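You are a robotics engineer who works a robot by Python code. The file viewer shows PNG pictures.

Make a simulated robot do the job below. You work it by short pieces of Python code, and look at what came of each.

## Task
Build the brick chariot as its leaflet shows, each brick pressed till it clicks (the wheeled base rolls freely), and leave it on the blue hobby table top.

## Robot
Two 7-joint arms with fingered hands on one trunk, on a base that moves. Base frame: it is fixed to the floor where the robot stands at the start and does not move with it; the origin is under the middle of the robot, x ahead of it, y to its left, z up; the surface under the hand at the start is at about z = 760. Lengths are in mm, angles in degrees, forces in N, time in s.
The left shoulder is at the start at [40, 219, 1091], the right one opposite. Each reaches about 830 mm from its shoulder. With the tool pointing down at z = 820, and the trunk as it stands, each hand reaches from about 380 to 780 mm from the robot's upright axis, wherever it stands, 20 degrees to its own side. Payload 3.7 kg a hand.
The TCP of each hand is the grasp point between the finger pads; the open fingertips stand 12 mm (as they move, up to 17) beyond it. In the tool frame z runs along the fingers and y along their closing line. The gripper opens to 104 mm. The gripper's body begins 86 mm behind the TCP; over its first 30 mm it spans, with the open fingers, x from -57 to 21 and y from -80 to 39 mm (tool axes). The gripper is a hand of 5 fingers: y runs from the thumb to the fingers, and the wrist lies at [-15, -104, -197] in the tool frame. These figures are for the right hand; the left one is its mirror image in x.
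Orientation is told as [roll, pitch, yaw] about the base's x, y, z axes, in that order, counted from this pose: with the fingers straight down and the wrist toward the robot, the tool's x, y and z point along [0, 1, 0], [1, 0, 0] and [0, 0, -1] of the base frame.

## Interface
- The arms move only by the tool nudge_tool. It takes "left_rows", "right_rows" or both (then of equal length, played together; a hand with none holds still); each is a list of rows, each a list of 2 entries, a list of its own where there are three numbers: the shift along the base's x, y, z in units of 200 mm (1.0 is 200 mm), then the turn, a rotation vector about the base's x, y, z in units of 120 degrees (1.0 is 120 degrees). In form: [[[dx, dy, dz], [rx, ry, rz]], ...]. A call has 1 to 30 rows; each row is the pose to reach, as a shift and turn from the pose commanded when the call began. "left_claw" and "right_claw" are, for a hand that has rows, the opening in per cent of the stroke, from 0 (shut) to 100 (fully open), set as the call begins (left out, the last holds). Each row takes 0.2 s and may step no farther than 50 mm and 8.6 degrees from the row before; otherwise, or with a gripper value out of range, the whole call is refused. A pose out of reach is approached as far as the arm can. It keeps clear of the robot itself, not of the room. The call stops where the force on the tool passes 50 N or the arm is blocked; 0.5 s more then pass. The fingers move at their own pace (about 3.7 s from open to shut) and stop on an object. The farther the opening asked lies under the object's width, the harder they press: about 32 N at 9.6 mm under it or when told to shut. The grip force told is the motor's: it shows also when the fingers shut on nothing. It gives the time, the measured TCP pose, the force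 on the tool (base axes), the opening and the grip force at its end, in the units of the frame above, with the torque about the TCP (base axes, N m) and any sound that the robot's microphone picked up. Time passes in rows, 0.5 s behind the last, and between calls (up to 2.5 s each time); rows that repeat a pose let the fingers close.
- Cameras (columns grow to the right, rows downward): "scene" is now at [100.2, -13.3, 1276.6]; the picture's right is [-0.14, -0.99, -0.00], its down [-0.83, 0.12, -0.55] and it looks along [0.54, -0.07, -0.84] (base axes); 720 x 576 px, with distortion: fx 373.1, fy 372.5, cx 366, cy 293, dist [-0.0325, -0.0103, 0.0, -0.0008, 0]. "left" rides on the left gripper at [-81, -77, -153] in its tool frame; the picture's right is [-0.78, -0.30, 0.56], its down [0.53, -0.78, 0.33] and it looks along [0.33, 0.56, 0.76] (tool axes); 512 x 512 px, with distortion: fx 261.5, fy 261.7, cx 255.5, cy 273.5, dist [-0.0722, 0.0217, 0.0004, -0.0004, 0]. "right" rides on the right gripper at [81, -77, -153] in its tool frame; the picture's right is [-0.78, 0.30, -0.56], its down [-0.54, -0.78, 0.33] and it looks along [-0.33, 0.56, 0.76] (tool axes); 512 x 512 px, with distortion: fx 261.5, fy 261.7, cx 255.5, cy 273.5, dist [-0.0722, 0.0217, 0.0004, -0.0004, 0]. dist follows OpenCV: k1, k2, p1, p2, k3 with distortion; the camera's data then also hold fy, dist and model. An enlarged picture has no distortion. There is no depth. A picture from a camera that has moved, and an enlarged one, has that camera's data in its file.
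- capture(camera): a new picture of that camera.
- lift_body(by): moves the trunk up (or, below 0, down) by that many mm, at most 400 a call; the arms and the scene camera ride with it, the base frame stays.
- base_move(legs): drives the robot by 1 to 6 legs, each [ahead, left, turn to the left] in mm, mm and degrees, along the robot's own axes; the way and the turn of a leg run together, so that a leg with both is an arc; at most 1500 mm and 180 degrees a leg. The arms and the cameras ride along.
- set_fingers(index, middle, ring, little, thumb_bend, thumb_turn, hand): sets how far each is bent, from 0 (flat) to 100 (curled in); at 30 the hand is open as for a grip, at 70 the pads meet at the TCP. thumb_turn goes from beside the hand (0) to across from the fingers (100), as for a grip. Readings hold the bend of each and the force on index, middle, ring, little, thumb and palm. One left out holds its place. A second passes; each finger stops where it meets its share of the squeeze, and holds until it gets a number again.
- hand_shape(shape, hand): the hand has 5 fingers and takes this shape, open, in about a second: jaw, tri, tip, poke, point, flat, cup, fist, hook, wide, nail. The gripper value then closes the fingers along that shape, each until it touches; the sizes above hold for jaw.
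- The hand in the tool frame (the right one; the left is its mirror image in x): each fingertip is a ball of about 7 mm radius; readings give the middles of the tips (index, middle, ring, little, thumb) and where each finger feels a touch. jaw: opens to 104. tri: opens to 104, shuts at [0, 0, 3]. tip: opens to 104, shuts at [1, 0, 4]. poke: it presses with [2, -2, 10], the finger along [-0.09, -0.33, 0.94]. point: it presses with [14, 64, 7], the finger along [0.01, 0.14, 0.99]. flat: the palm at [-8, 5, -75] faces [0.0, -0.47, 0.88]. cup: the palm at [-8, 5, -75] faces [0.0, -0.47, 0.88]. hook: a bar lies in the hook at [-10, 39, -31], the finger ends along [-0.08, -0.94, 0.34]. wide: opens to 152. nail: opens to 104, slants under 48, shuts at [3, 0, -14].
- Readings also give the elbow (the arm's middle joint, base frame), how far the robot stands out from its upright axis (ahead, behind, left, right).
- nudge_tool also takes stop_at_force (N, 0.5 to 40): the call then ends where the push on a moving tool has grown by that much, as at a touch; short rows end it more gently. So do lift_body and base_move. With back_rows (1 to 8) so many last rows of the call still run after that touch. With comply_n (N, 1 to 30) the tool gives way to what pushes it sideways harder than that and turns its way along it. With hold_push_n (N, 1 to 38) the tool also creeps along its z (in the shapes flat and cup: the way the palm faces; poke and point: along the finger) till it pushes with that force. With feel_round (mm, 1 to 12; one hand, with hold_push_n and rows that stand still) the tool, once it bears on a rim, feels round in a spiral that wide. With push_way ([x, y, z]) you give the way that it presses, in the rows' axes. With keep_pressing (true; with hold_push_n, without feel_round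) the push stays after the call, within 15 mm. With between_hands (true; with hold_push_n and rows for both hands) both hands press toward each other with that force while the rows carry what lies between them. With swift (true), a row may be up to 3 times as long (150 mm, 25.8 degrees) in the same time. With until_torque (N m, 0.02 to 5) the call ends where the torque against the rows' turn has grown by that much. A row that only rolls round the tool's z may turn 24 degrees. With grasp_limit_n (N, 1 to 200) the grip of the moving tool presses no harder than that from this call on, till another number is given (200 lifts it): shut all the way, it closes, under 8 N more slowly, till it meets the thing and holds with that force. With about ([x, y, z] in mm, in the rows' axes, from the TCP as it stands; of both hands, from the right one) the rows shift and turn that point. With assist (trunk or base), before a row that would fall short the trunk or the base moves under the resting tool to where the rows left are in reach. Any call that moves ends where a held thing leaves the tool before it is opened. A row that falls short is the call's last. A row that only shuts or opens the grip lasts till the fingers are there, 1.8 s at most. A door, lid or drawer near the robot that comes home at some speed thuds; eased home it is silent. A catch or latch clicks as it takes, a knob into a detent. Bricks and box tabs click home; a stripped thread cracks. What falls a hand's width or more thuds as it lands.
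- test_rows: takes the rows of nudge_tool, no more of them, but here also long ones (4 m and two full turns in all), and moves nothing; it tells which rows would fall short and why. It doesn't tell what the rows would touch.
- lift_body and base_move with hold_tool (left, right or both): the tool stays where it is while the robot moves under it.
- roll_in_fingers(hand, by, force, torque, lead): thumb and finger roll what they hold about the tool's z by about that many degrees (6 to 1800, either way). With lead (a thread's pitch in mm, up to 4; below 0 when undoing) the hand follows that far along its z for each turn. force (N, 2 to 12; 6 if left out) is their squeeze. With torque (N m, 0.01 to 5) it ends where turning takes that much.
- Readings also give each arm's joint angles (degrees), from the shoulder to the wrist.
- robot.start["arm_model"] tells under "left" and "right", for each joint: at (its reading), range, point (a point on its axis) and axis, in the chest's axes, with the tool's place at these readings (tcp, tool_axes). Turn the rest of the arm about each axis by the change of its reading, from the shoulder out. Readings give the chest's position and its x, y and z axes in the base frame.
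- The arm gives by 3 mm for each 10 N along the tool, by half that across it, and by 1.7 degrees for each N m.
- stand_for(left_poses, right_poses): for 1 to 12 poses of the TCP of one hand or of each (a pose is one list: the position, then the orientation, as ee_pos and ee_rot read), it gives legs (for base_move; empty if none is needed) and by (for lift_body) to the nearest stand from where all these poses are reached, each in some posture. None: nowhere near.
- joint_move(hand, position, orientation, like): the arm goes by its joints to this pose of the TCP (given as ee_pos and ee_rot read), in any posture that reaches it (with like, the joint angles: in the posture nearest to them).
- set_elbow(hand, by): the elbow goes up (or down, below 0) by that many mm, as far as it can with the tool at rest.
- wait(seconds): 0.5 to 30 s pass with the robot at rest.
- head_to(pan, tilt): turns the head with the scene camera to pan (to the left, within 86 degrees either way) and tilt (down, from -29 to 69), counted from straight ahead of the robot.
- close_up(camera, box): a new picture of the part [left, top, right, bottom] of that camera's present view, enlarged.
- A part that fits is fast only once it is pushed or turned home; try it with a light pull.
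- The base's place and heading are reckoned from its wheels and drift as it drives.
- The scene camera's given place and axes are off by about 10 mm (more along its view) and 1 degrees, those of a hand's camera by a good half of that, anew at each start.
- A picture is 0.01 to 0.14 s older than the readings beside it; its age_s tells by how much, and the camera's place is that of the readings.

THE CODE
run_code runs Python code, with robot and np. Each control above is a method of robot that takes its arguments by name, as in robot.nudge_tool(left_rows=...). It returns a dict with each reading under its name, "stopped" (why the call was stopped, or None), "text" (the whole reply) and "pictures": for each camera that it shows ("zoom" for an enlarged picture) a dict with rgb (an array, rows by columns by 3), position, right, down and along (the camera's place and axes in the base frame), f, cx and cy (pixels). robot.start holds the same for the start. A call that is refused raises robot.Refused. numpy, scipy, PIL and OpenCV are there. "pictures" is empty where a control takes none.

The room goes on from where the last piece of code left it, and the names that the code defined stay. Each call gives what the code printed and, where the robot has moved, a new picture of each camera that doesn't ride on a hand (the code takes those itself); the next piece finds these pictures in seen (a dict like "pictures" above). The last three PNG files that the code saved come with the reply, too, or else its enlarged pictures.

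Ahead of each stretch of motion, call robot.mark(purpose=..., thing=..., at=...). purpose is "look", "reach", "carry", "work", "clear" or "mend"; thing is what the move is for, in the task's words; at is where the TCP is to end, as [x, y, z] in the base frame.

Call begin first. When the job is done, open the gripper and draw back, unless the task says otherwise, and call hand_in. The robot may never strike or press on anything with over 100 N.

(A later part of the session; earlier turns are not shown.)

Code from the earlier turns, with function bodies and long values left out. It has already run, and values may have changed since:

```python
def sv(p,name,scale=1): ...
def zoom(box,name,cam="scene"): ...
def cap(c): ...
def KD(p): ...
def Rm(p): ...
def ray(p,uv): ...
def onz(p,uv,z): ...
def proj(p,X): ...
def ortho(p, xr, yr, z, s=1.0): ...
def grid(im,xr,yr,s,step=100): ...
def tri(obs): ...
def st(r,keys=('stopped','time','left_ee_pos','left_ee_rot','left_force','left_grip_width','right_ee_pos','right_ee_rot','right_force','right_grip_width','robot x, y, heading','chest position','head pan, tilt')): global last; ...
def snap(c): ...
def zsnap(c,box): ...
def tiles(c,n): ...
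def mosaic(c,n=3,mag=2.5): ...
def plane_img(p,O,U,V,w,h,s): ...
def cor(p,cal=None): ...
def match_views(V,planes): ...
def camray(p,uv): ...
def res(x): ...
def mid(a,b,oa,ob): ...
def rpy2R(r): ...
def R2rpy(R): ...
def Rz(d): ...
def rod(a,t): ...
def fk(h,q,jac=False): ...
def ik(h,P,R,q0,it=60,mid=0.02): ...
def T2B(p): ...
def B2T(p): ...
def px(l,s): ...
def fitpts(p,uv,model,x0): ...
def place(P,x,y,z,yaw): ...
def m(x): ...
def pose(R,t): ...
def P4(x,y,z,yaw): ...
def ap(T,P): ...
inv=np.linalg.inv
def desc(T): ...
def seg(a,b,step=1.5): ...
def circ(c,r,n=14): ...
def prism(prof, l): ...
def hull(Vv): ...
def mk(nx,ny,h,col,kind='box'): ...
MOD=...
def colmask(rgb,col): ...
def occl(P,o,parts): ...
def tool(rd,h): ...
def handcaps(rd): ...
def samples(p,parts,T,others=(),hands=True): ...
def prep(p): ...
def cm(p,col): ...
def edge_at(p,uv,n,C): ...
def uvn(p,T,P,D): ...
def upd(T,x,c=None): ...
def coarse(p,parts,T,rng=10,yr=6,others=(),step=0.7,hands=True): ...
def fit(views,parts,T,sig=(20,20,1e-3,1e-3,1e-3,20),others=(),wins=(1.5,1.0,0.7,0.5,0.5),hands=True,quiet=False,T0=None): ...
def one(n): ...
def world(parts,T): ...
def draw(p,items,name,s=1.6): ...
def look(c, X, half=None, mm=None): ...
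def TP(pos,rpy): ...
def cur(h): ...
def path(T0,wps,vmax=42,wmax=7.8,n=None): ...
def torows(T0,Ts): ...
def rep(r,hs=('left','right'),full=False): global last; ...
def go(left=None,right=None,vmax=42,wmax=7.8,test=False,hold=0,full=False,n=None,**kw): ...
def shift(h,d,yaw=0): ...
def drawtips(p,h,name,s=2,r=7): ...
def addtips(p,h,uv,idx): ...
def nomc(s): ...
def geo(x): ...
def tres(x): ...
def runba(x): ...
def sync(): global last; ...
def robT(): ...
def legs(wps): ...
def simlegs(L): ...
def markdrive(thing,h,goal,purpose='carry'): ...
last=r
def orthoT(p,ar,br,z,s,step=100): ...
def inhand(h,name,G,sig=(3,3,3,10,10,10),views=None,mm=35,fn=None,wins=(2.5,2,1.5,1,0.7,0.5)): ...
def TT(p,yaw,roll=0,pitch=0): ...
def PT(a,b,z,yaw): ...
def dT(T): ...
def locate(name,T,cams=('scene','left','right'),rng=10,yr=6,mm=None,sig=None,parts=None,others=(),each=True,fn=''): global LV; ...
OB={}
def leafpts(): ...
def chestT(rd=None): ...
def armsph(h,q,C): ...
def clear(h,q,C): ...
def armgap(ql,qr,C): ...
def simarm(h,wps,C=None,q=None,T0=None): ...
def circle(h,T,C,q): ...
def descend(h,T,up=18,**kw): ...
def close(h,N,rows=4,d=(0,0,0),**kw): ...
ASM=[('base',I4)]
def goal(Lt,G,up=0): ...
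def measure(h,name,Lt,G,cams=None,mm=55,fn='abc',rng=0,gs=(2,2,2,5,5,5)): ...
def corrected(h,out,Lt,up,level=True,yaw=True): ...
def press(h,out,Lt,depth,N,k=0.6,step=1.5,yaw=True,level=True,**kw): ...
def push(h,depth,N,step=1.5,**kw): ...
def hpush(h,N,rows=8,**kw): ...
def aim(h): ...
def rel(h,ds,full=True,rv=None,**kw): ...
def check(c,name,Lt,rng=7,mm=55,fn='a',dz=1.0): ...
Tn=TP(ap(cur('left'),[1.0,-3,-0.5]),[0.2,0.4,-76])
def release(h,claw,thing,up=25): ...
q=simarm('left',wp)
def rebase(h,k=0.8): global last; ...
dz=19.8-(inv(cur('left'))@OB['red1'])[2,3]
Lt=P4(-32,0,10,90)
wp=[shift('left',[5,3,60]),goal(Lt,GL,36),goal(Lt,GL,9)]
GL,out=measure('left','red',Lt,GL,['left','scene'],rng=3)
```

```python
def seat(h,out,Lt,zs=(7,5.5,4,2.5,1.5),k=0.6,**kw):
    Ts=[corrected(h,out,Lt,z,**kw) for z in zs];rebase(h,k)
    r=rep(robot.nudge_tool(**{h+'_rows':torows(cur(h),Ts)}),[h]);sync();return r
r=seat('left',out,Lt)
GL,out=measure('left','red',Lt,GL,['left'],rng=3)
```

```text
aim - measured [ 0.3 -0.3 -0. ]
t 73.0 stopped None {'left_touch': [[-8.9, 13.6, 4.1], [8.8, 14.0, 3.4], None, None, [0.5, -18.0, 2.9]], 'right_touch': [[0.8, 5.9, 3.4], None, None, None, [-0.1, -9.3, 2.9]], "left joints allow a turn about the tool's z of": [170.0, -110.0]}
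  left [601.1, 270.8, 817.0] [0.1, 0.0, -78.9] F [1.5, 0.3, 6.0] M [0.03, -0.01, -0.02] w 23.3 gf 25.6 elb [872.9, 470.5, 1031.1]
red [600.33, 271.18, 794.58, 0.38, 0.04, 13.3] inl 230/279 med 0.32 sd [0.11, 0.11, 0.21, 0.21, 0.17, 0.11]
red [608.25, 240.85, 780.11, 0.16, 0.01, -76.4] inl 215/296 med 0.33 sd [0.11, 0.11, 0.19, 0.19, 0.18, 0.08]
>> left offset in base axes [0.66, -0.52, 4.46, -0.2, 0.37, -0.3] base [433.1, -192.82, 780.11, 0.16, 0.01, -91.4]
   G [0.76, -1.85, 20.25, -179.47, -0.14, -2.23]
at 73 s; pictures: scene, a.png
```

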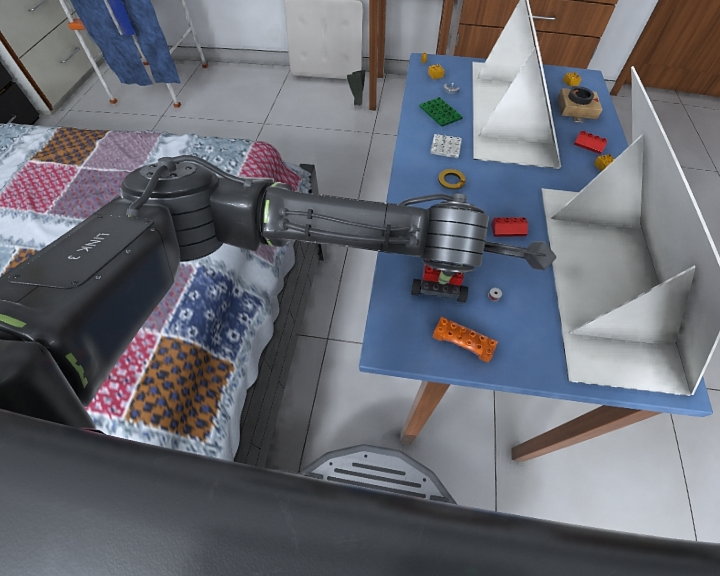

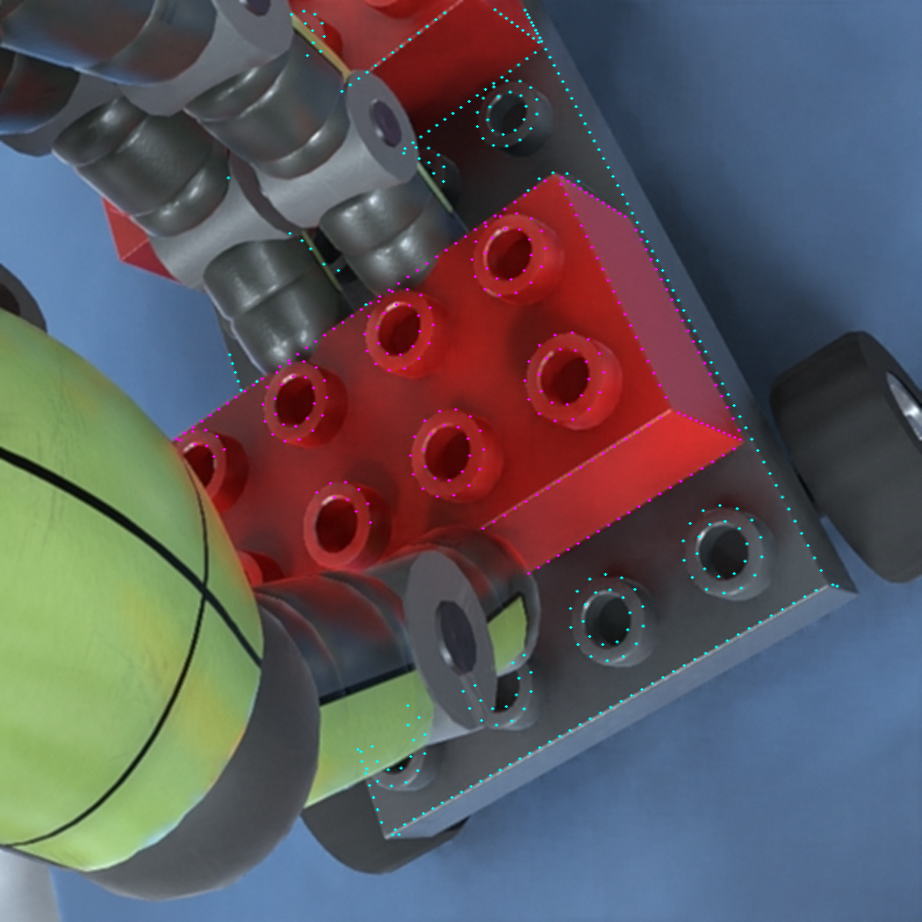

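```python
def hpush(h,N,rows=8,d=(0,0,0),rv=(0,0,0),**kw):
    r=rep(robot.nudge_tool(**{h+'_rows':[[(np.array(d,float)/200).tolist(),(np.array(rv,float)/120).tolist()]]*rows},hold_push_n=N,push_way=[0,0,-1],**kw),[h],True);sync();return r
robot.mark(purpose="work",thing="second red 2x4 brick",at=(cur('left')[:3,3]-[0,0,5]).round(1).tolist())
r=hpush('left',37,9,d=OB['base'][:3,:3]@[-0.6,0.7,0],grasp_limit_n=32)
OB['base'][2,3]=781;out=check('left','red',Lt,rng=9)
```

```text
t 75.1 stopped None {'left_mean force': [4.59, 0.86, 29.47], 'left_touch': [[-9.6, 12.2, 2.6], [5.6, 13.6, 1.8], None, None, [0.6, -21.0, 4.4]], 'right_mean force': [0.07, -0.05, 0.26], 'right_touch': [[1.4, 6.9, 3.2], None, None, None, [0.1, -9.4, 3.3]], "left joints allow a turn about the tool's z of": [70.0, -100.0]}
  left [600.6, 268.0, 806.8] [-0.4, -1.1, -78.6] F [4.6, 0.7, 36.5] M [0.26, -0.02, 0.16] w 22.6 gf 31.9 elb [873.3, 474.3, 1024.2]
    tips [[-9.0, 17.6, 3.5], [4.6, 16.6, 1.8], [24.9, -3.6, -64.9], [36.7, -5.9, -71.5], [0.0, -24.2, 1.3]] ff [16.4, 19.9, 0.0, 0.0, 44.0, 0.1] q [66.1, 10.6, -91.2, 97.5, 28.0, -84.9, 87.9]
red [601.13, 271.16, 795.72, 0.28, 0.01, 12.93] inl 233/268 med 0.36 sd [0.13, 0.13, 0.22, 0.23, 0.18, 0.13]
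red [609.49, 239.27, 781.79, -0.08, 0.16, -77.25] inl 95/253 med 0.45 sd [0.26, 0.27, 0.44, 0.27, 0.25, 0.16]
>> left offset in base axes [-0.99, -1.13, 3.83, 0.07, 0.12, 0.18] base [433.89, -194.66, 781.79, -0.08, 0.16, -92.25]
   on-grid height/tilt [2.14, 0.95, 0.45]
   in tool [1.2, -2.9, 11.72, -178.55, 0.38, -1.37]
at 75 s; pictures: scene, a.png
```

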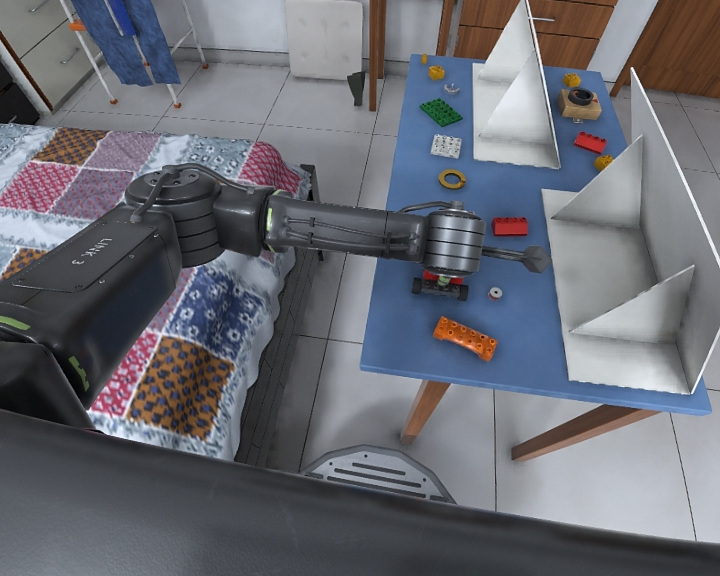

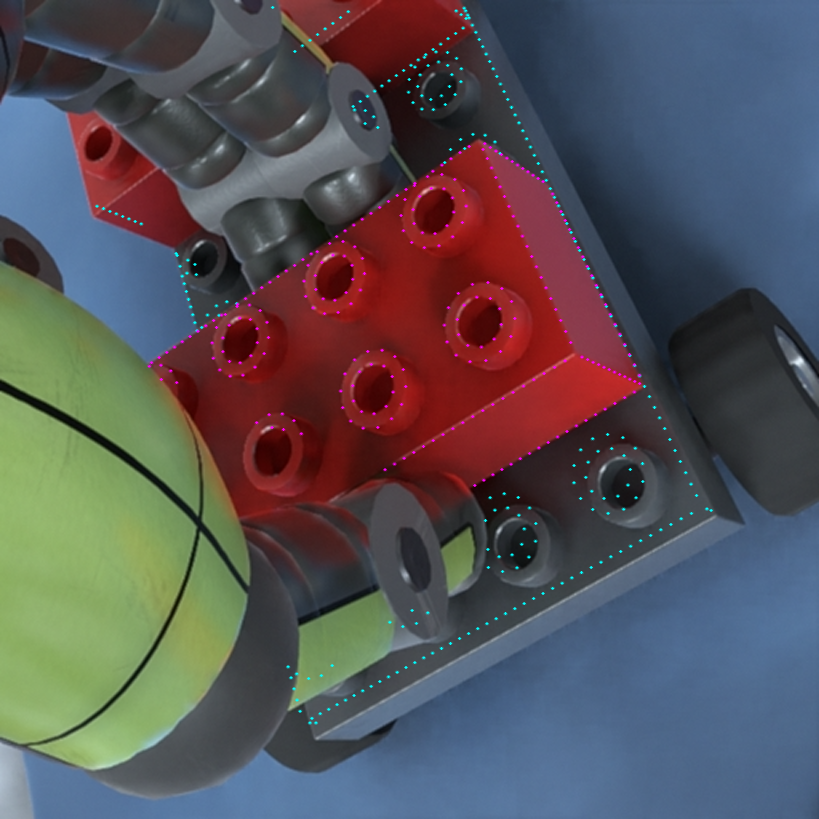

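```python
robot.mark(purpose="mend",thing="second red 2x4 brick",at=(cur('left')[:3,3]+[0,0,3]).round(1).tolist())
GL=inv(cur('left'))@out[0][1]
GL,out=measure('left','red',Lt,GL,['left'],rng=4,fn='b')
d=-aim('left')[2]
r=rel('left',[(0,0,d*0.45),(0,0,d*0.85),(0,0,d+1.5)])
GL,out=measure('left','red',Lt,GL,['left'],rng=7)
```

```text
red [601.14, 271.14, 795.74, 0.31, 0.05, 12.88] inl 224/268 med 0.32 sd [0.12, 0.12, 0.21, 0.21, 0.17, 0.12]
red [609.29, 240.95, 781.12, 0.31, 0.12, -76.31] inl 221/289 med 0.29 sd [0.11, 0.11, 0.18, 0.19, 0.16, 0.07]
>> left offset in base axes [0.71, -0.69, 4.55, -0.35, 0.19, -0.81] base [434.13, -192.99, 781.12, 0.31, 0.12, -91.31]
   G [1.21, -2.87, 11.7, -178.53, 0.34, -1.32]
aim - measured [  0.8   3.1 -20.6]
t 76.2 stopped None {'left_touch': [[-9.1, 12.8, 2.6], [4.8, 14.1, 2.7], None, None, [2.1, -17.6, 2.0]], 'right_touch': [[1.4, 7.3, 4.0], None, None, None, [-0.2, -9.4, 3.0]], "left joints allow a turn about the tool's z of": [170.0, -110.0]}
  left [601.3, 270.4, 809.5] [0.1, -0.1, -78.8] F [0.9, 0.4, -0.6] M [0.01, -0.04, 0.03] w 20.9 gf 31.8 elb [870.2, 473.0, 1020.8]
    tips [[-9.8, 17.3, 2.8], [5.1, 18.2, 2.2], [24.9, -3.6, -64.9], [36.7, -5.9, -71.5], [2.7, -22.6, 2.3]] ff [13.1, 17.0, 0.0, 0.0, 30.1, 0.0] q [66.3, 10.8, -90.7, 98.9, 29.0, -86.3, 87.3]
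red [600.9, 275.02, 796.72, 2.47, 1.38, 7.63] inl 222/279 med 0.38 sd [0.14, 0.13, 0.23, 0.24, 0.19, 0.13]
red [607.93, 244.21, 781.2, 0.27, 0.01, -76.48] inl 241/302 med 0.33 sd [0.1, 0.1, 0.18, 0.19, 0.17, 0.07]
>> left offset in base axes [0.41, 0.45, 5.52, -1.65, 2.44, -5.97] base [433.66, -189.48, 781.2, 0.27, 0.01, -91.48]
   G [1.28, -2.88, 13.36, -177.37, -1.57, 3.46]
at 76 s; pictures: scene, b.png, a.png
```

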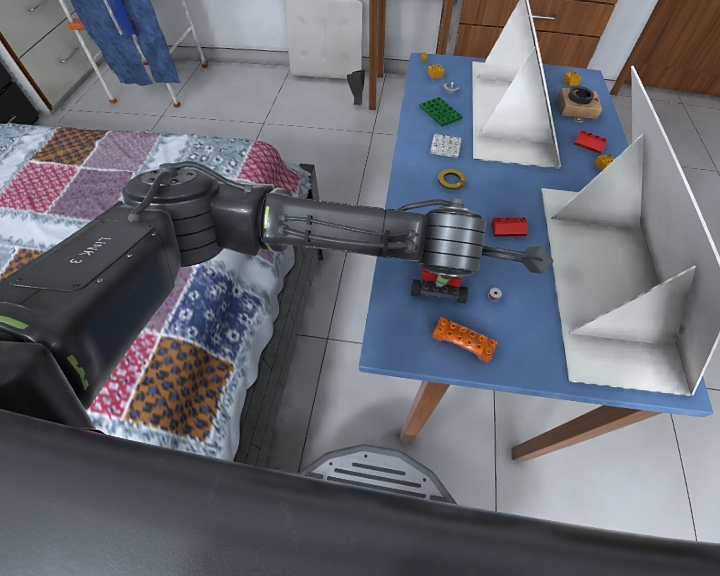

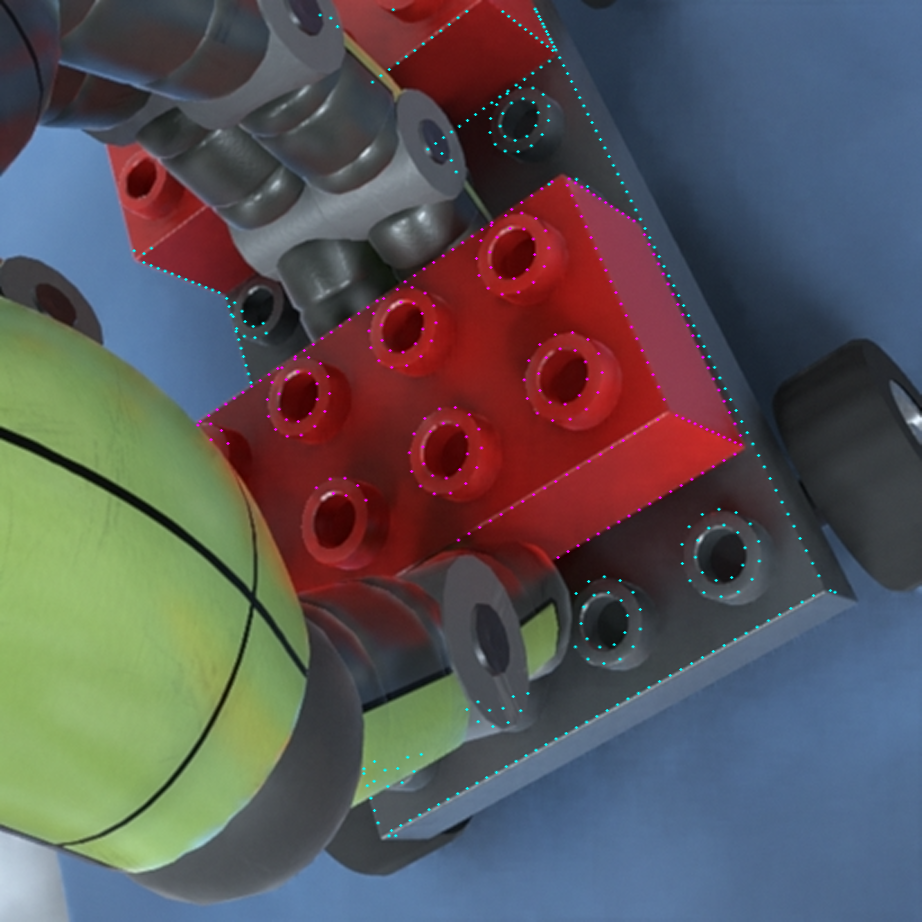

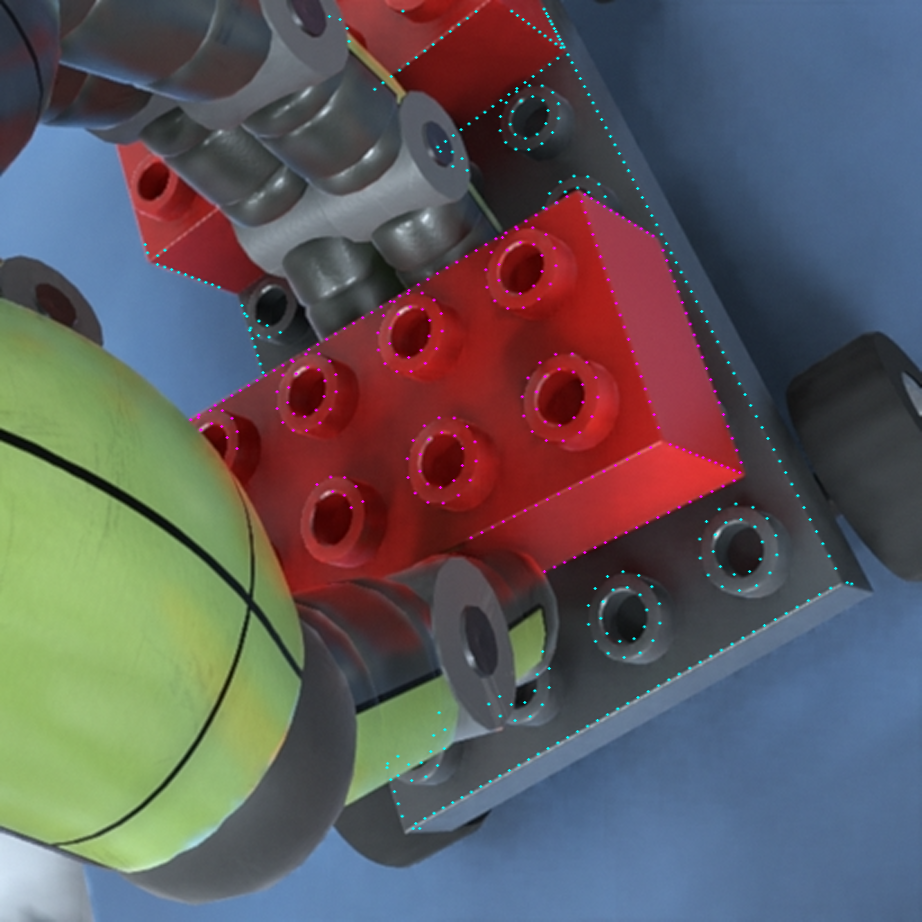

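```python
r=rel('left',[(0,0,0),(0,0,0),(0,0,0),(0,0,2),(0,0,5),(0,0,6.5)],left_claw=40,rv=(0,0,1.5))
Tb=out[0][1];v=look('left',ap(Tb,[0,0,5]),mm=55);d=desc(Tb);Tb=coarse(v,one('red'),P4(d[0],d[1],795.5,d[5]),8,6)
GL,out=measure('left','red',Lt,inv(cur('left'))@Tb,['left'],rng=7)
```

```text
t 77.9 stopped None {'right_touch': [[1.0, 7.8, 4.2], None, None, None, [0.5, -9.0, 3.3]], "left joints allow a turn about the tool's z of": [170.0, -110.0]}
  left [600.6, 272.4, 816.6] [0.3, 0.1, -77.2] F [-0.1, 0.8, 0.1] M [-0.02, 0.02, 0.02] w 42.8 gf 0.1 elb [869.7, 475.6, 1024.3]
    tips [[-9.1, 28.5, 3.7], [8.3, 28.2, 3.6], [24.5, -7.4, -54.6], [35.9, -8.0, -63.4], [-0.5, -29.3, 1.6]] ff [0.0, 0.0, 0.1, 0.0, 0.0, 0.0] q [66.5, 10.2, -89.9, 99.0, 29.5, -88.5, 88.3]
red [602.66, 271.4, 795.1, 0.0, 0.15, 8.9] inl 267/317 med 0.36 sd [0.13, 0.1, 0.19, 0.2, 0.17, 0.11]
red [610.07, 239.91, 780.51, 0.18, -0.02, -76.37] inl 200/251 med 0.31 sd [0.13, 0.15, 0.22, 0.22, 0.19, 0.1]
>> left offset in base axes [-0.35, 0.27, 4.6, -0.34, 0.01, -4.73] base [434.62, -194.2, 780.51, 0.18, -0.02, -91.37]
   G [1.34, 1.4, 20.28, -179.98, -0.4, 4.1]
at 78 s; pictures: scene, a.png
```

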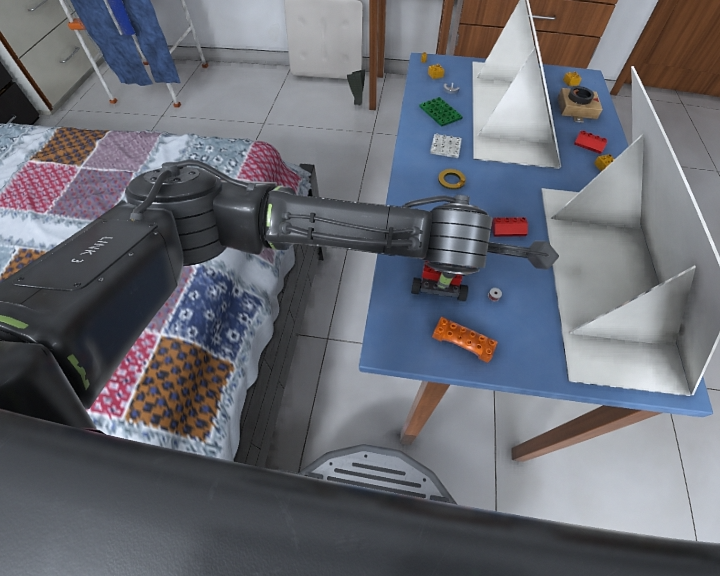

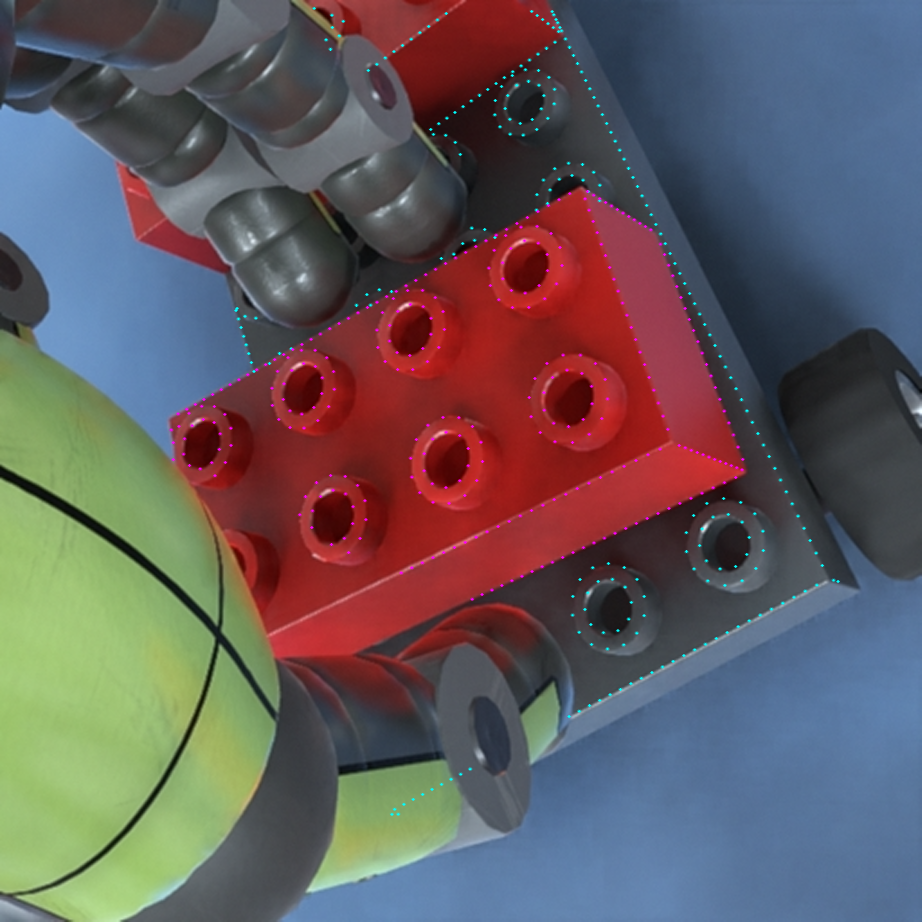

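```python
r=close('left',18,d=cur('left')[:3,:3]@[1.0,2.0,0.3])
r=rel('left',[(0,0,1.8)]*2,full=False);aim('left')
Tb=cur('left')@pose(np.diag([1.,-1,-1]),[0.3,-1,20]);v=look('left',ap(Tb,[0,0,5]),mm=55);Tb=coarse(v,one('red'),Tb,4,6)
GL,out=measure('left','red',Lt,inv(cur('left'))@Tb,['left'],rng=7)
```

```text
t 79.2 stopped None {'left_mean force': [0.08, 0.17, 0.07], 'left_touch': [[-7.6, 15.1, 4.0], [9.2, 15.3, 3.6], None, None, [-0.1, -16.8, 2.6]], 'right_mean force': [0.25, 0.39, -0.05], 'right_touch': [[0.3, 7.4, 4.5], None, None, None, [-0.7, -8.3, 2.6]], "left joints allow a turn about the tool's z of": [170.0, -110.0]}
  left [601.6, 268.8, 815.9] [0.3, 0.1, -77.2] F [-0.2, 0.2, 0.3] M [0.02, -0.01, -0.03] w 28.6 gf 17.8 elb [869.7, 475.6, 1024.3]
    tips [[-8.4, 18.9, 3.6], [9.7, 19.8, 3.7], [24.6, -6.7, -58.1], [35.8, -7.6, -65.0], [0.6, -21.6, 2.1]] ff [8.0, 8.0, 0.1, 0.0, 16.0, 0.0] q [66.6, 10.3, -89.8, 98.5, 29.6, -88.0, 87.9]
t 80.0 stopped None {'left_touch': [[-9.0, 13.5, 3.8], [7.6, 15.3, 2.8], None, None, [-0.2, -16.9, 2.6]], 'right_touch': [[0.9, 5.8, 4.1], None, None, None, [0.3, -9.1, 3.0]], "left joints allow a turn about the tool's z of": [170.0, -110.0]}
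  left [603.2, 269.9, 816.7] [0.3, 0.1, -77.2] F [-0.4, 0.3, -0.6] M [-0.02, 0.02, 0.01] w 25.5 gf 18.5 elb [867.1, 472.4, 1022.3]
aim - measured [ 1.1  0.8 -0.8]
red [602.32, 271.56, 797.65, 0.29, -0.96, 9.76] inl 244/284 med 0.32 sd [0.12, 0.1, 0.2, 0.21, 0.16, 0.11]
red [609.29, 241.02, 781.15, 0.12, -0.02, -76.47] inl 236/297 med 0.35 sd [0.11, 0.11, 0.19, 0.2, 0.22, 0.08]
>> left offset in base axes [0.68, 0.4, 6.52, 0.84, 0.31, -3.76] base [434.15, -192.92, 781.15, 0.12, -0.02, -91.47]
   G [0.9, -1.65, 20.06, -179.62, 0.62, 3.1]
at 80 s; pictures: scene, a.png
```

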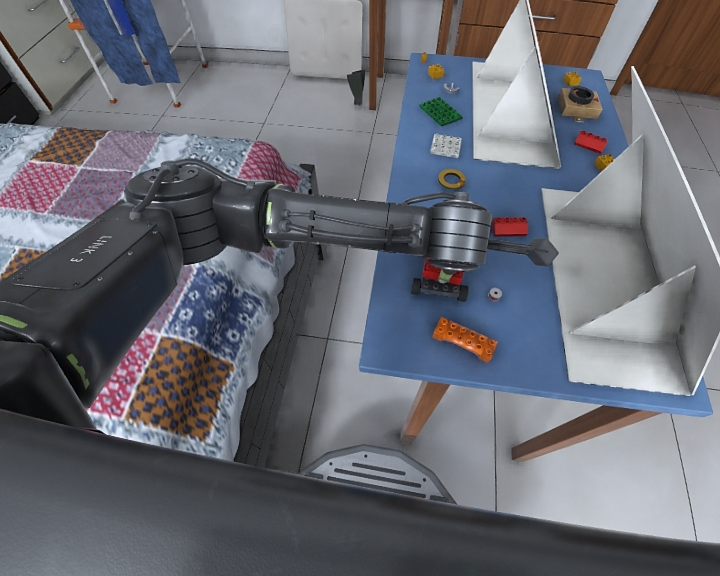

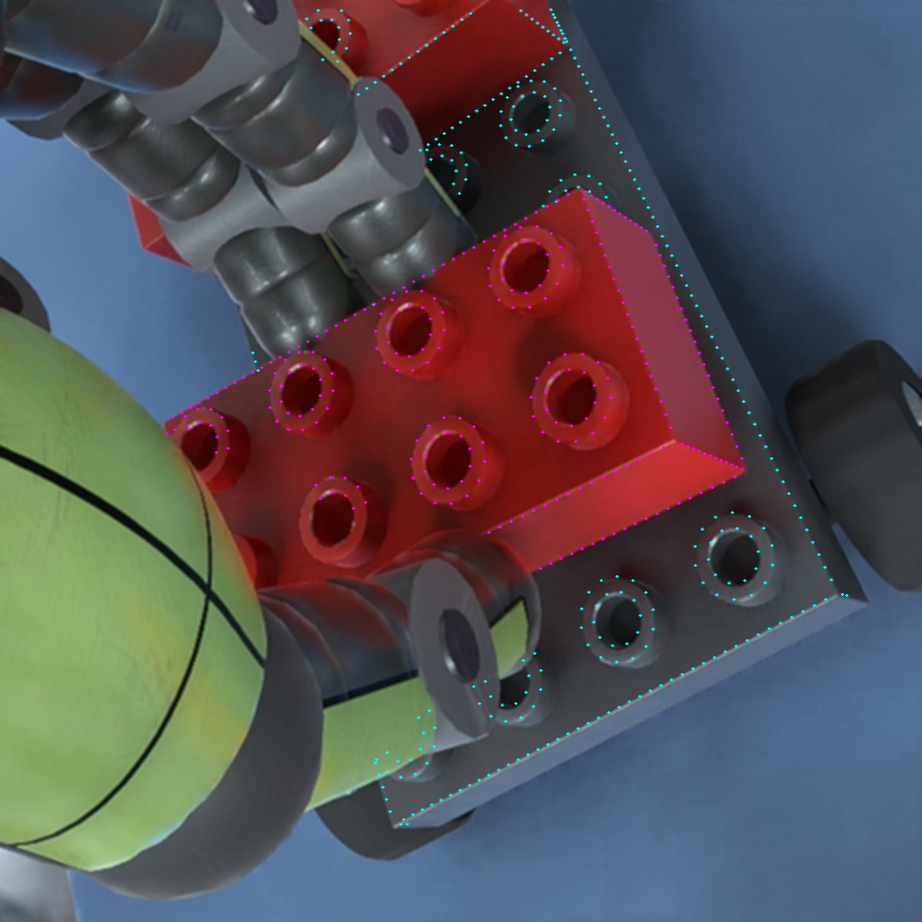

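```python
def offs(out,Lt):
    A_,Tb,v=out[0];return np.array(desc(inv(A_@pose(np.eye(3),Lt[:3,3]))@Tb@pose(Lt[:3,:3].T,[0,0,0])))
def step(h,out,Lt,z,n=3,**kw):
    r=go(**{h:corrected(h,out,Lt,z,**kw)},n=n);sync();return r
step('left',out,Lt,5.6)
GL,out=measure('left','red',Lt,GL,['left'],rng=3)
```

```text
t 80.9 stopped None {'left_touch': [[-8.7, 14.0, 4.2], [8.4, 15.1, 3.5], None, None, [0.5, -17.3, 2.6]], 'right_touch': [[1.3, 7.2, 4.2], None, None, None, [0.0, -8.9, 2.5]], "left joints allow a turn about the tool's z of": [180.0, -110.0]}
  left [603.5, 270.4, 817.2] [-0.4, -0.4, -73.6] F [-0.1, 0.4, 0.8] M [-0.03, 0.01, 0.0] w 25.5 gf 18.1 elb [865.2, 471.3, 1020.4]
red [600.78, 271.93, 795.38, 0.06, -0.08, 13.29] inl 236/284 med 0.35 sd [0.13, 0.1, 0.21, 0.22, 0.17, 0.11]
red [605.84, 242.77, 783.17, -0.03, 0.0, -76.5] inl 175/297 med 0.35 sd [0.12, 0.11, 0.19, 0.23, 0.26, 0.09]
>> left offset in base axes [2.46, 1.89, 2.21, 0.11, 0.06, -0.21] base [431.27, -190.34, 783.17, -0.03, 0.0, -91.5]
   G [0.94, -1.64, 20.12, -179.49, 0.67, 3.09]
at 81 s; pictures: scene, a.png
```

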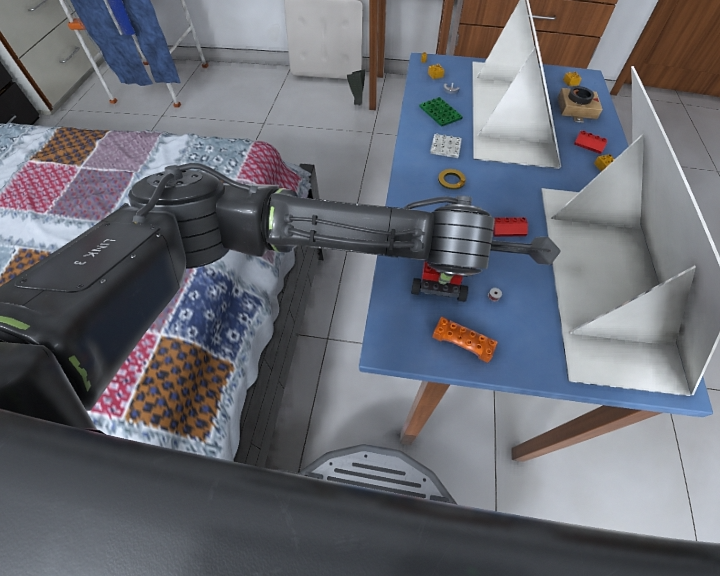

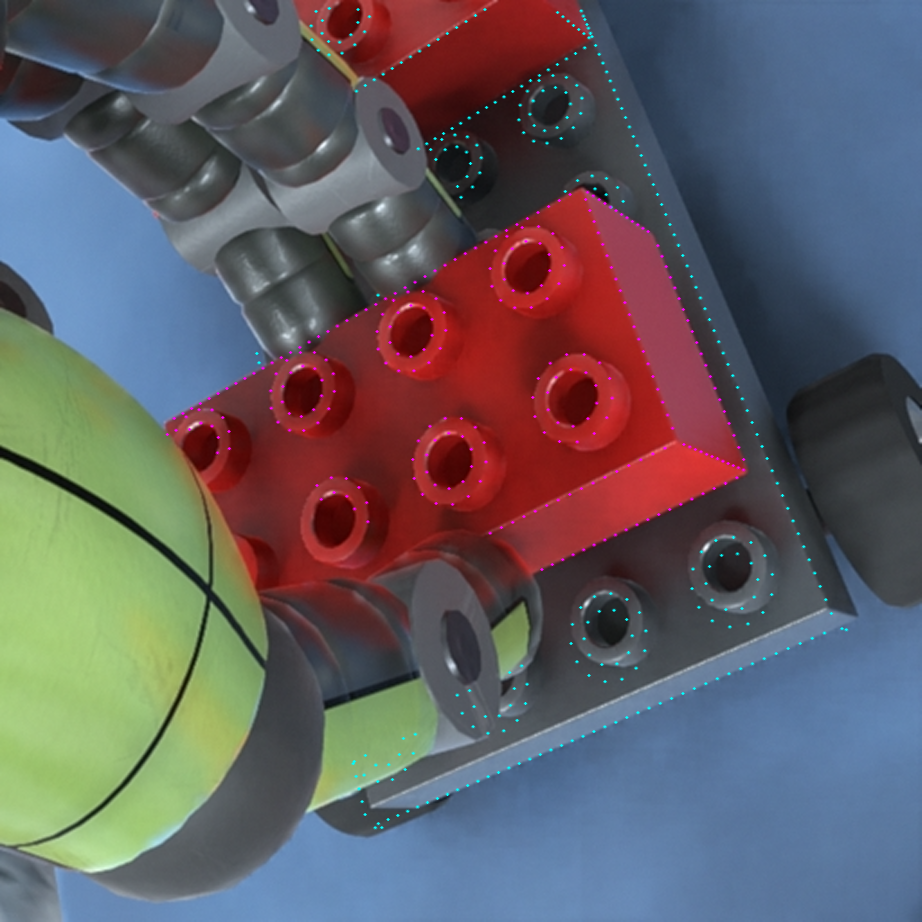

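```python
ZB=780.8
def score(v,parts,T,others):
    P,D,C=samples(v,parts,T,others);uv,n=uvn(v,T,P,D);return np.sqrt(np.minimum(edge_at(v,uv[:,None],n,C),12)).mean()
def bestfit(vs_,parts,T,dzs,rng,yr,sig,others,quiet=False):
    R_=[]
    for dz in dzs:
        T1=T.copy();T1[2,3]+=dz
        try:
            T1=coarse(vs_[0],parts,T1,rng,yr,others,step=0.5 if rng<6 else 0.7);T1=fit(vs_[:1],parts,T1,sig,others,wins=(1.2,.8,.5),quiet=True);R_.append((score(vs_[0],parts,T1,others),T1))
        except Exception as ex: print('fail',ex)
    T1=max(R_,key=lambda r:r[0])[1];return fit(vs_,parts,T1,sig,others,wins=(.7,.5,.4),quiet=quiet)
def measure(h,name,Lt,G=None,cam=None,mm=55,fn='a',rng=4,brng=2,byr=3,Tb=None):
    c=cam or h;Tb=cur(h)@G if Tb is None else Tb
    v=look(c,ap(Tb,[0,0,MOD[name]['h']/2-5]),mm=mm);w=look(c,ap(OB['base'],[0,0,Lt[2,3]]),mm=85);rd=name=='round'
    Tb=bestfit([v],one(name),Tb,(-1.5,0,1.5),brng,0 if rd else byr,(3,3,3,6,6,1e-3 if rd else 6),world(ASM,OB['base']))
    A_=bestfit([w,v],ASM,OB['base'],(-1.5,0,1.5),rng,1.5,(10,10,3,.3,.3,10),[(name,Tb)])
    out=[(A_,Tb,v)];print('>>',c,'offset',offs(out,Lt).tolist(),'base',dT(A_))
    if fn: draw(v,[(ASM,A_),(one(name),Tb)],fn+'.png',1.6)
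    G=inv(cur(h))@Tb;d=desc(A_);OB['base']=P4(d[0],d[1],ZB,d[5]);print('   G',desc(G))
    return G,out
OB['base']=PT(434,-193,ZB,-91.45)
GL,out=measure('left','red',Lt,GL)
```

```text
red [600.79, 271.93, 795.36, 0.06, -0.09, 13.29] inl 237/284 med 0.34 sd [0.13, 0.1, 0.21, 0.21, 0.17, 0.11]
red [607.79, 239.78, 778.95, -0.14, -0.26, -76.61] inl 669/785 med 0.31 sd [0.08, 0.09, 0.13, 0.15, 0.17, 0.06]
>> left offset [-0.82, 0.59, 6.56, 0.23, 0.32, -0.1] base [432.38, -193.74, 778.95, -0.14, -0.26, -91.61]
   G [0.95, -1.64, 20.14, -179.48, 0.67, 3.09]
at 81 s; pictures: a.png
```

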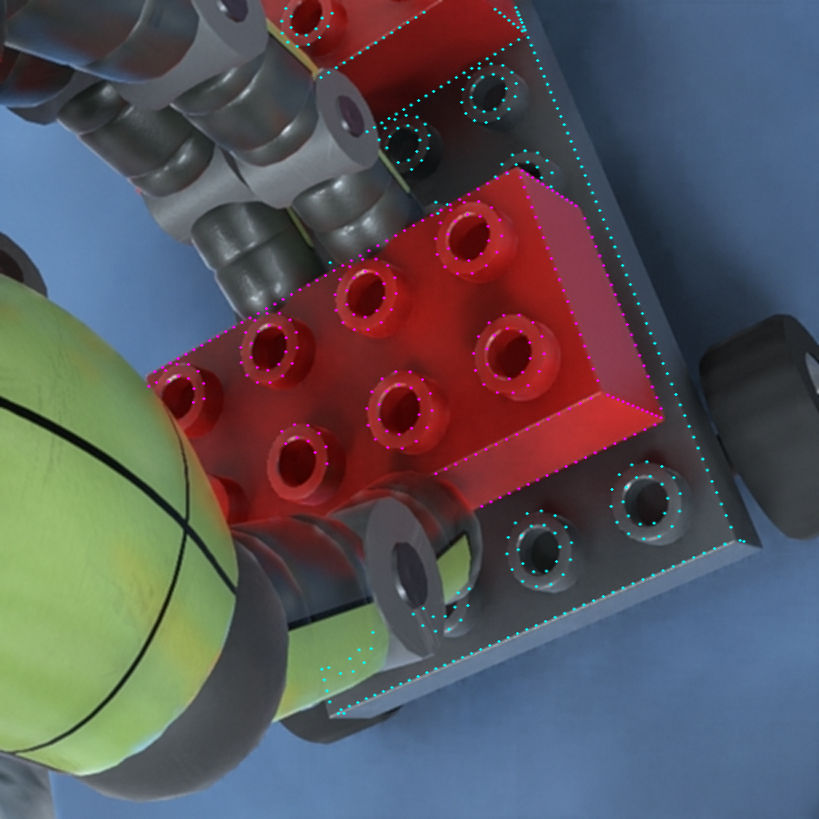

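```python
def tstep(h,out,Lt,z,k=0.85,n=2):
    o=offs(out,Lt);d=OB['base'][:3,:3]@[-k*o[0],-k*o[1],z-o[2]]
    return rel(h,[d*[1,1,(i+1)/n] for i in range(n)],full=False)
tstep('left',out,Lt,5.2)
GL,out=measure('left','red',Lt,GL)
```

```text
t 81.7 stopped None {'left_touch': [[-9.3, 14.0, 3.6], [7.5, 15.3, 2.4], None, None, [0.6, -17.0, 3.3]], 'right_touch': [[0.7, 6.5, 3.9], None, None, None, [0.1, -9.2, 3.5]], "left joints allow a turn about the tool's z of": [180.0, -110.0]}
  left [603.1, 270.1, 815.3] [-0.4, -0.4, -73.6] F [-0.2, 0.5, 2.1] M [-0.02, 0.03, 0.02] w 25.5 gf 18.1 elb [865.2, 471.3, 1020.4]
red [601.67, 272.2, 795.32, 0.04, 0.22, 13.4] inl 241/283 med 0.34 sd [0.12, 0.1, 0.21, 0.21, 0.16, 0.11]
red [608.54, 240.83, 780.43, 0.07, -0.26, -76.55] inl 662/783 med 0.32 sd [0.08, 0.08, 0.13, 0.15, 0.16, 0.06]
>> left offset [-0.04, 0.64, 5.04, -0.29, 0.3, -0.05] base [433.38, -192.91, 780.43, 0.07, -0.26, -91.55]
   G [0.83, -1.7, 19.97, -179.41, 0.24, 3.05]
at 82 s; pictures: scene, a.png
```

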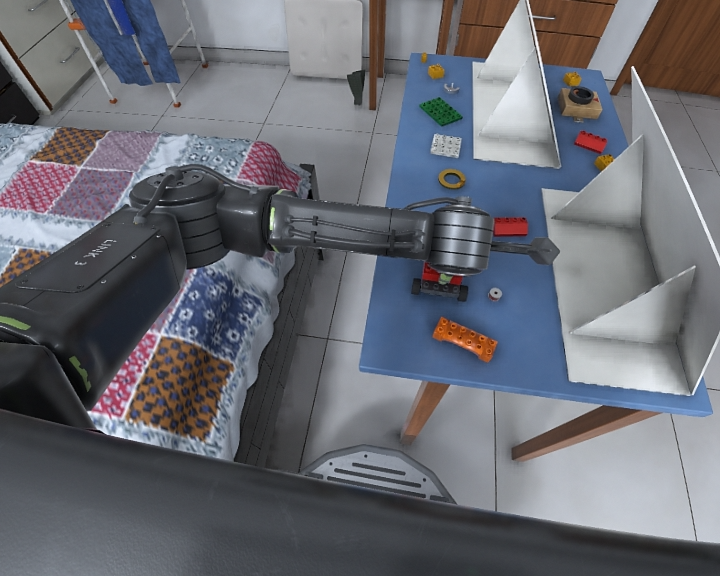

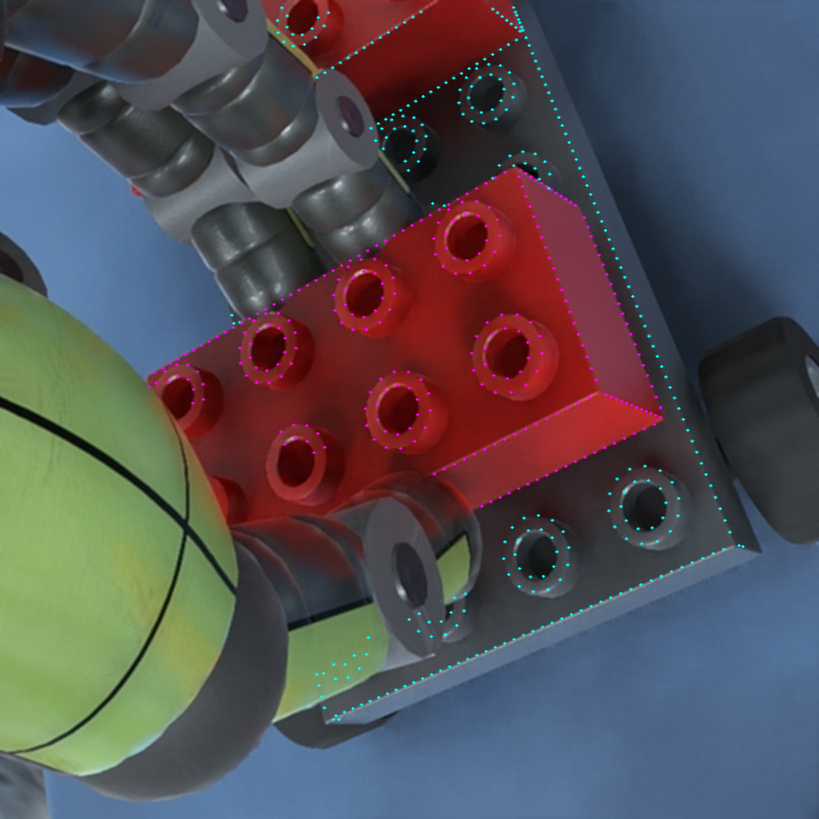

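```python
Rb=OB['base'][:3,:3]
r=rel('left',[Rb@[0,-0.7,0],Rb@[0,-1.0,-0.4],Rb@[0,-1.1,-1.5]],full=False)
GL,out=measure('left','red',Lt,GL)
```

```text
t 82.7 stopped None {'left_touch': [[-9.0, 14.4, 4.5], [8.6, 15.6, 2.9], None, None, [0.3, -16.9, 2.4]], 'right_touch': [[0.7, 7.3, 4.8], None, None, None, [-0.1, -9.0, 3.3]], "left joints allow a turn about the tool's z of": [180.0, -110.0]}
  left [602.7, 270.6, 814.3] [-0.3, -0.4, -73.6] F [1.2, 0.5, 2.1] M [-0.01, 0.03, -0.01] w 25.5 gf 17.8 elb [863.3, 474.8, 1020.0]
red [601.57, 271.39, 794.85, -0.08, -0.24, 13.48] inl 238/280 med 0.34 sd [0.12, 0.1, 0.21, 0.21, 0.17, 0.11]
red [609.43, 239.72, 780.56, 0.07, -0.32, -76.67] inl 632/764 med 0.31 sd [0.08, 0.09, 0.14, 0.16, 0.17, 0.06]
>> left offset [-0.55, -0.33, 4.47, 0.17, 0.24, 0.15] base [433.95, -194.21, 780.56, 0.07, -0.32, -91.67]
   G [1.1, -1.64, 19.9, -179.5, 0.55, 3.17]
at 83 s; pictures: scene, a.png
```

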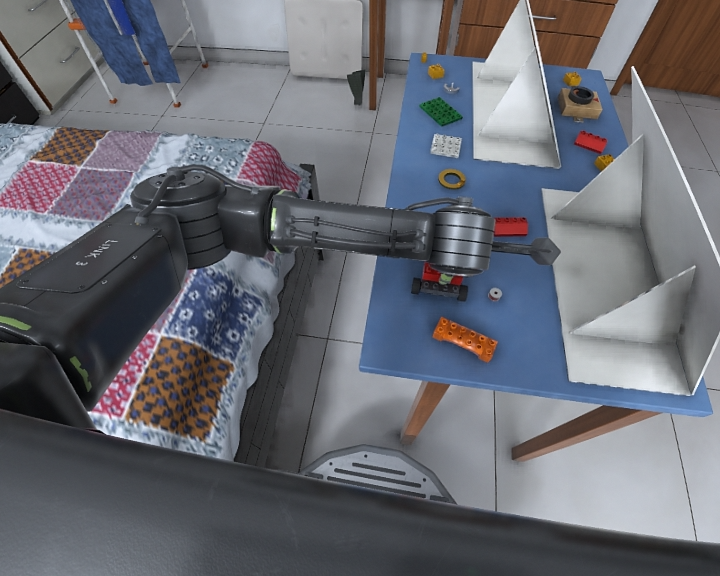

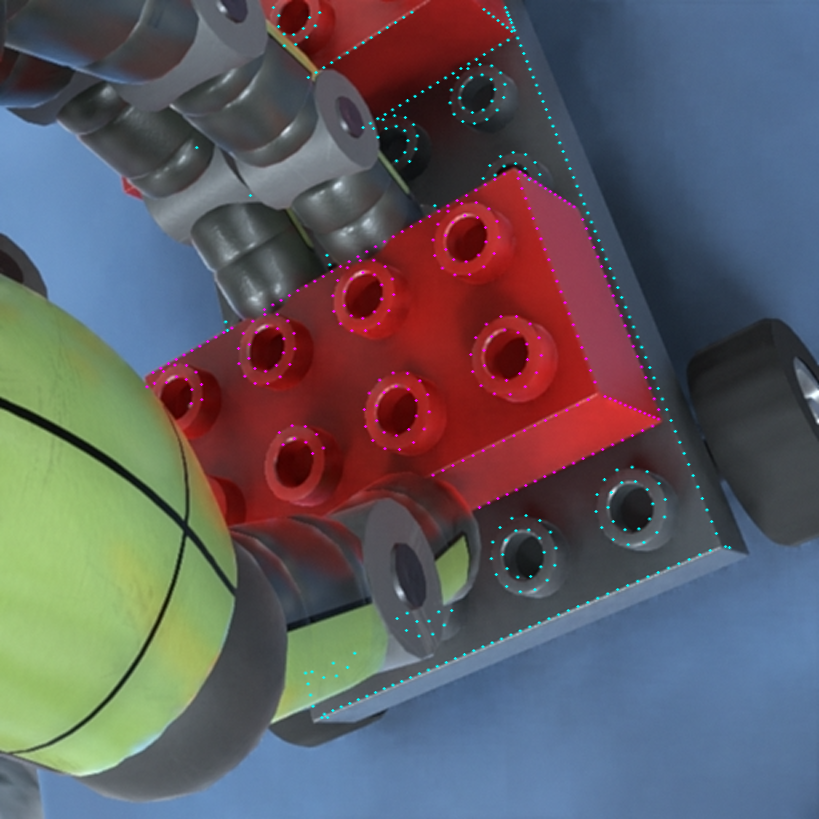

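```python
robot.mark(purpose="work",thing="second red 2x4 brick",at=(cur('left')[:3,3]-[0,0,4.5]).round(1).tolist())
r=hpush('left',13,5,grasp_limit_n=30)
GL,out=measure('left','red',Lt,GL)
```

```text
t 83.9 stopped None {'left_mean force': [2.11, 0.64, 9.89], 'left_touch': [[-8.6, 13.7, 4.1], [7.6, 15.5, 2.5], None, None, [0.0, -16.4, 2.7]], 'right_mean force': [0.15, 0.23, 0.05], 'right_touch': [[0.8, 7.2, 4.3], None, None, None, [-0.2, -9.7, 3.1]], "left joints allow a turn about the tool's z of": [180.0, -100.0]}
  left [602.5, 268.5, 812.6] [-0.9, -0.6, -73.3] F [3.5, 0.7, 11.9] M [0.0, -0.01, 0.1] w 22.4 gf 29.9 elb [866.3, 475.1, 1017.7]
    tips [[-9.5, 18.2, 4.6], [6.4, 18.3, 3.4], [24.4, -3.4, -64.9], [37.0, -5.2, -71.0], [1.2, -21.6, 3.7]] ff [15.5, 15.6, 0.0, 0.0, 30.9, 0.0] q [65.2, 9.6, -89.2, 98.0, 27.5, -89.8, 91.4]
red [602.11, 271.2, 794.97, -0.55, -0.36, 13.19] inl 241/284 med 0.32 sd [0.12, 0.1, 0.2, 0.21, 0.16, 0.11]
red [609.87, 239.58, 781.17, 0.16, -0.18, -76.81] inl 619/760 med 0.30 sd [0.08, 0.09, 0.13, 0.15, 0.15, 0.06]
>> left offset [-0.51, -0.3, 3.9, 0.2, -0.37, -0.01] base [434.34, -194.46, 781.17, 0.16, -0.18, -91.81]
   G [1.36, -1.47, 19.03, -179.64, 1.18, 3.61]
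at 84 s; pictures: scene, a.png
```

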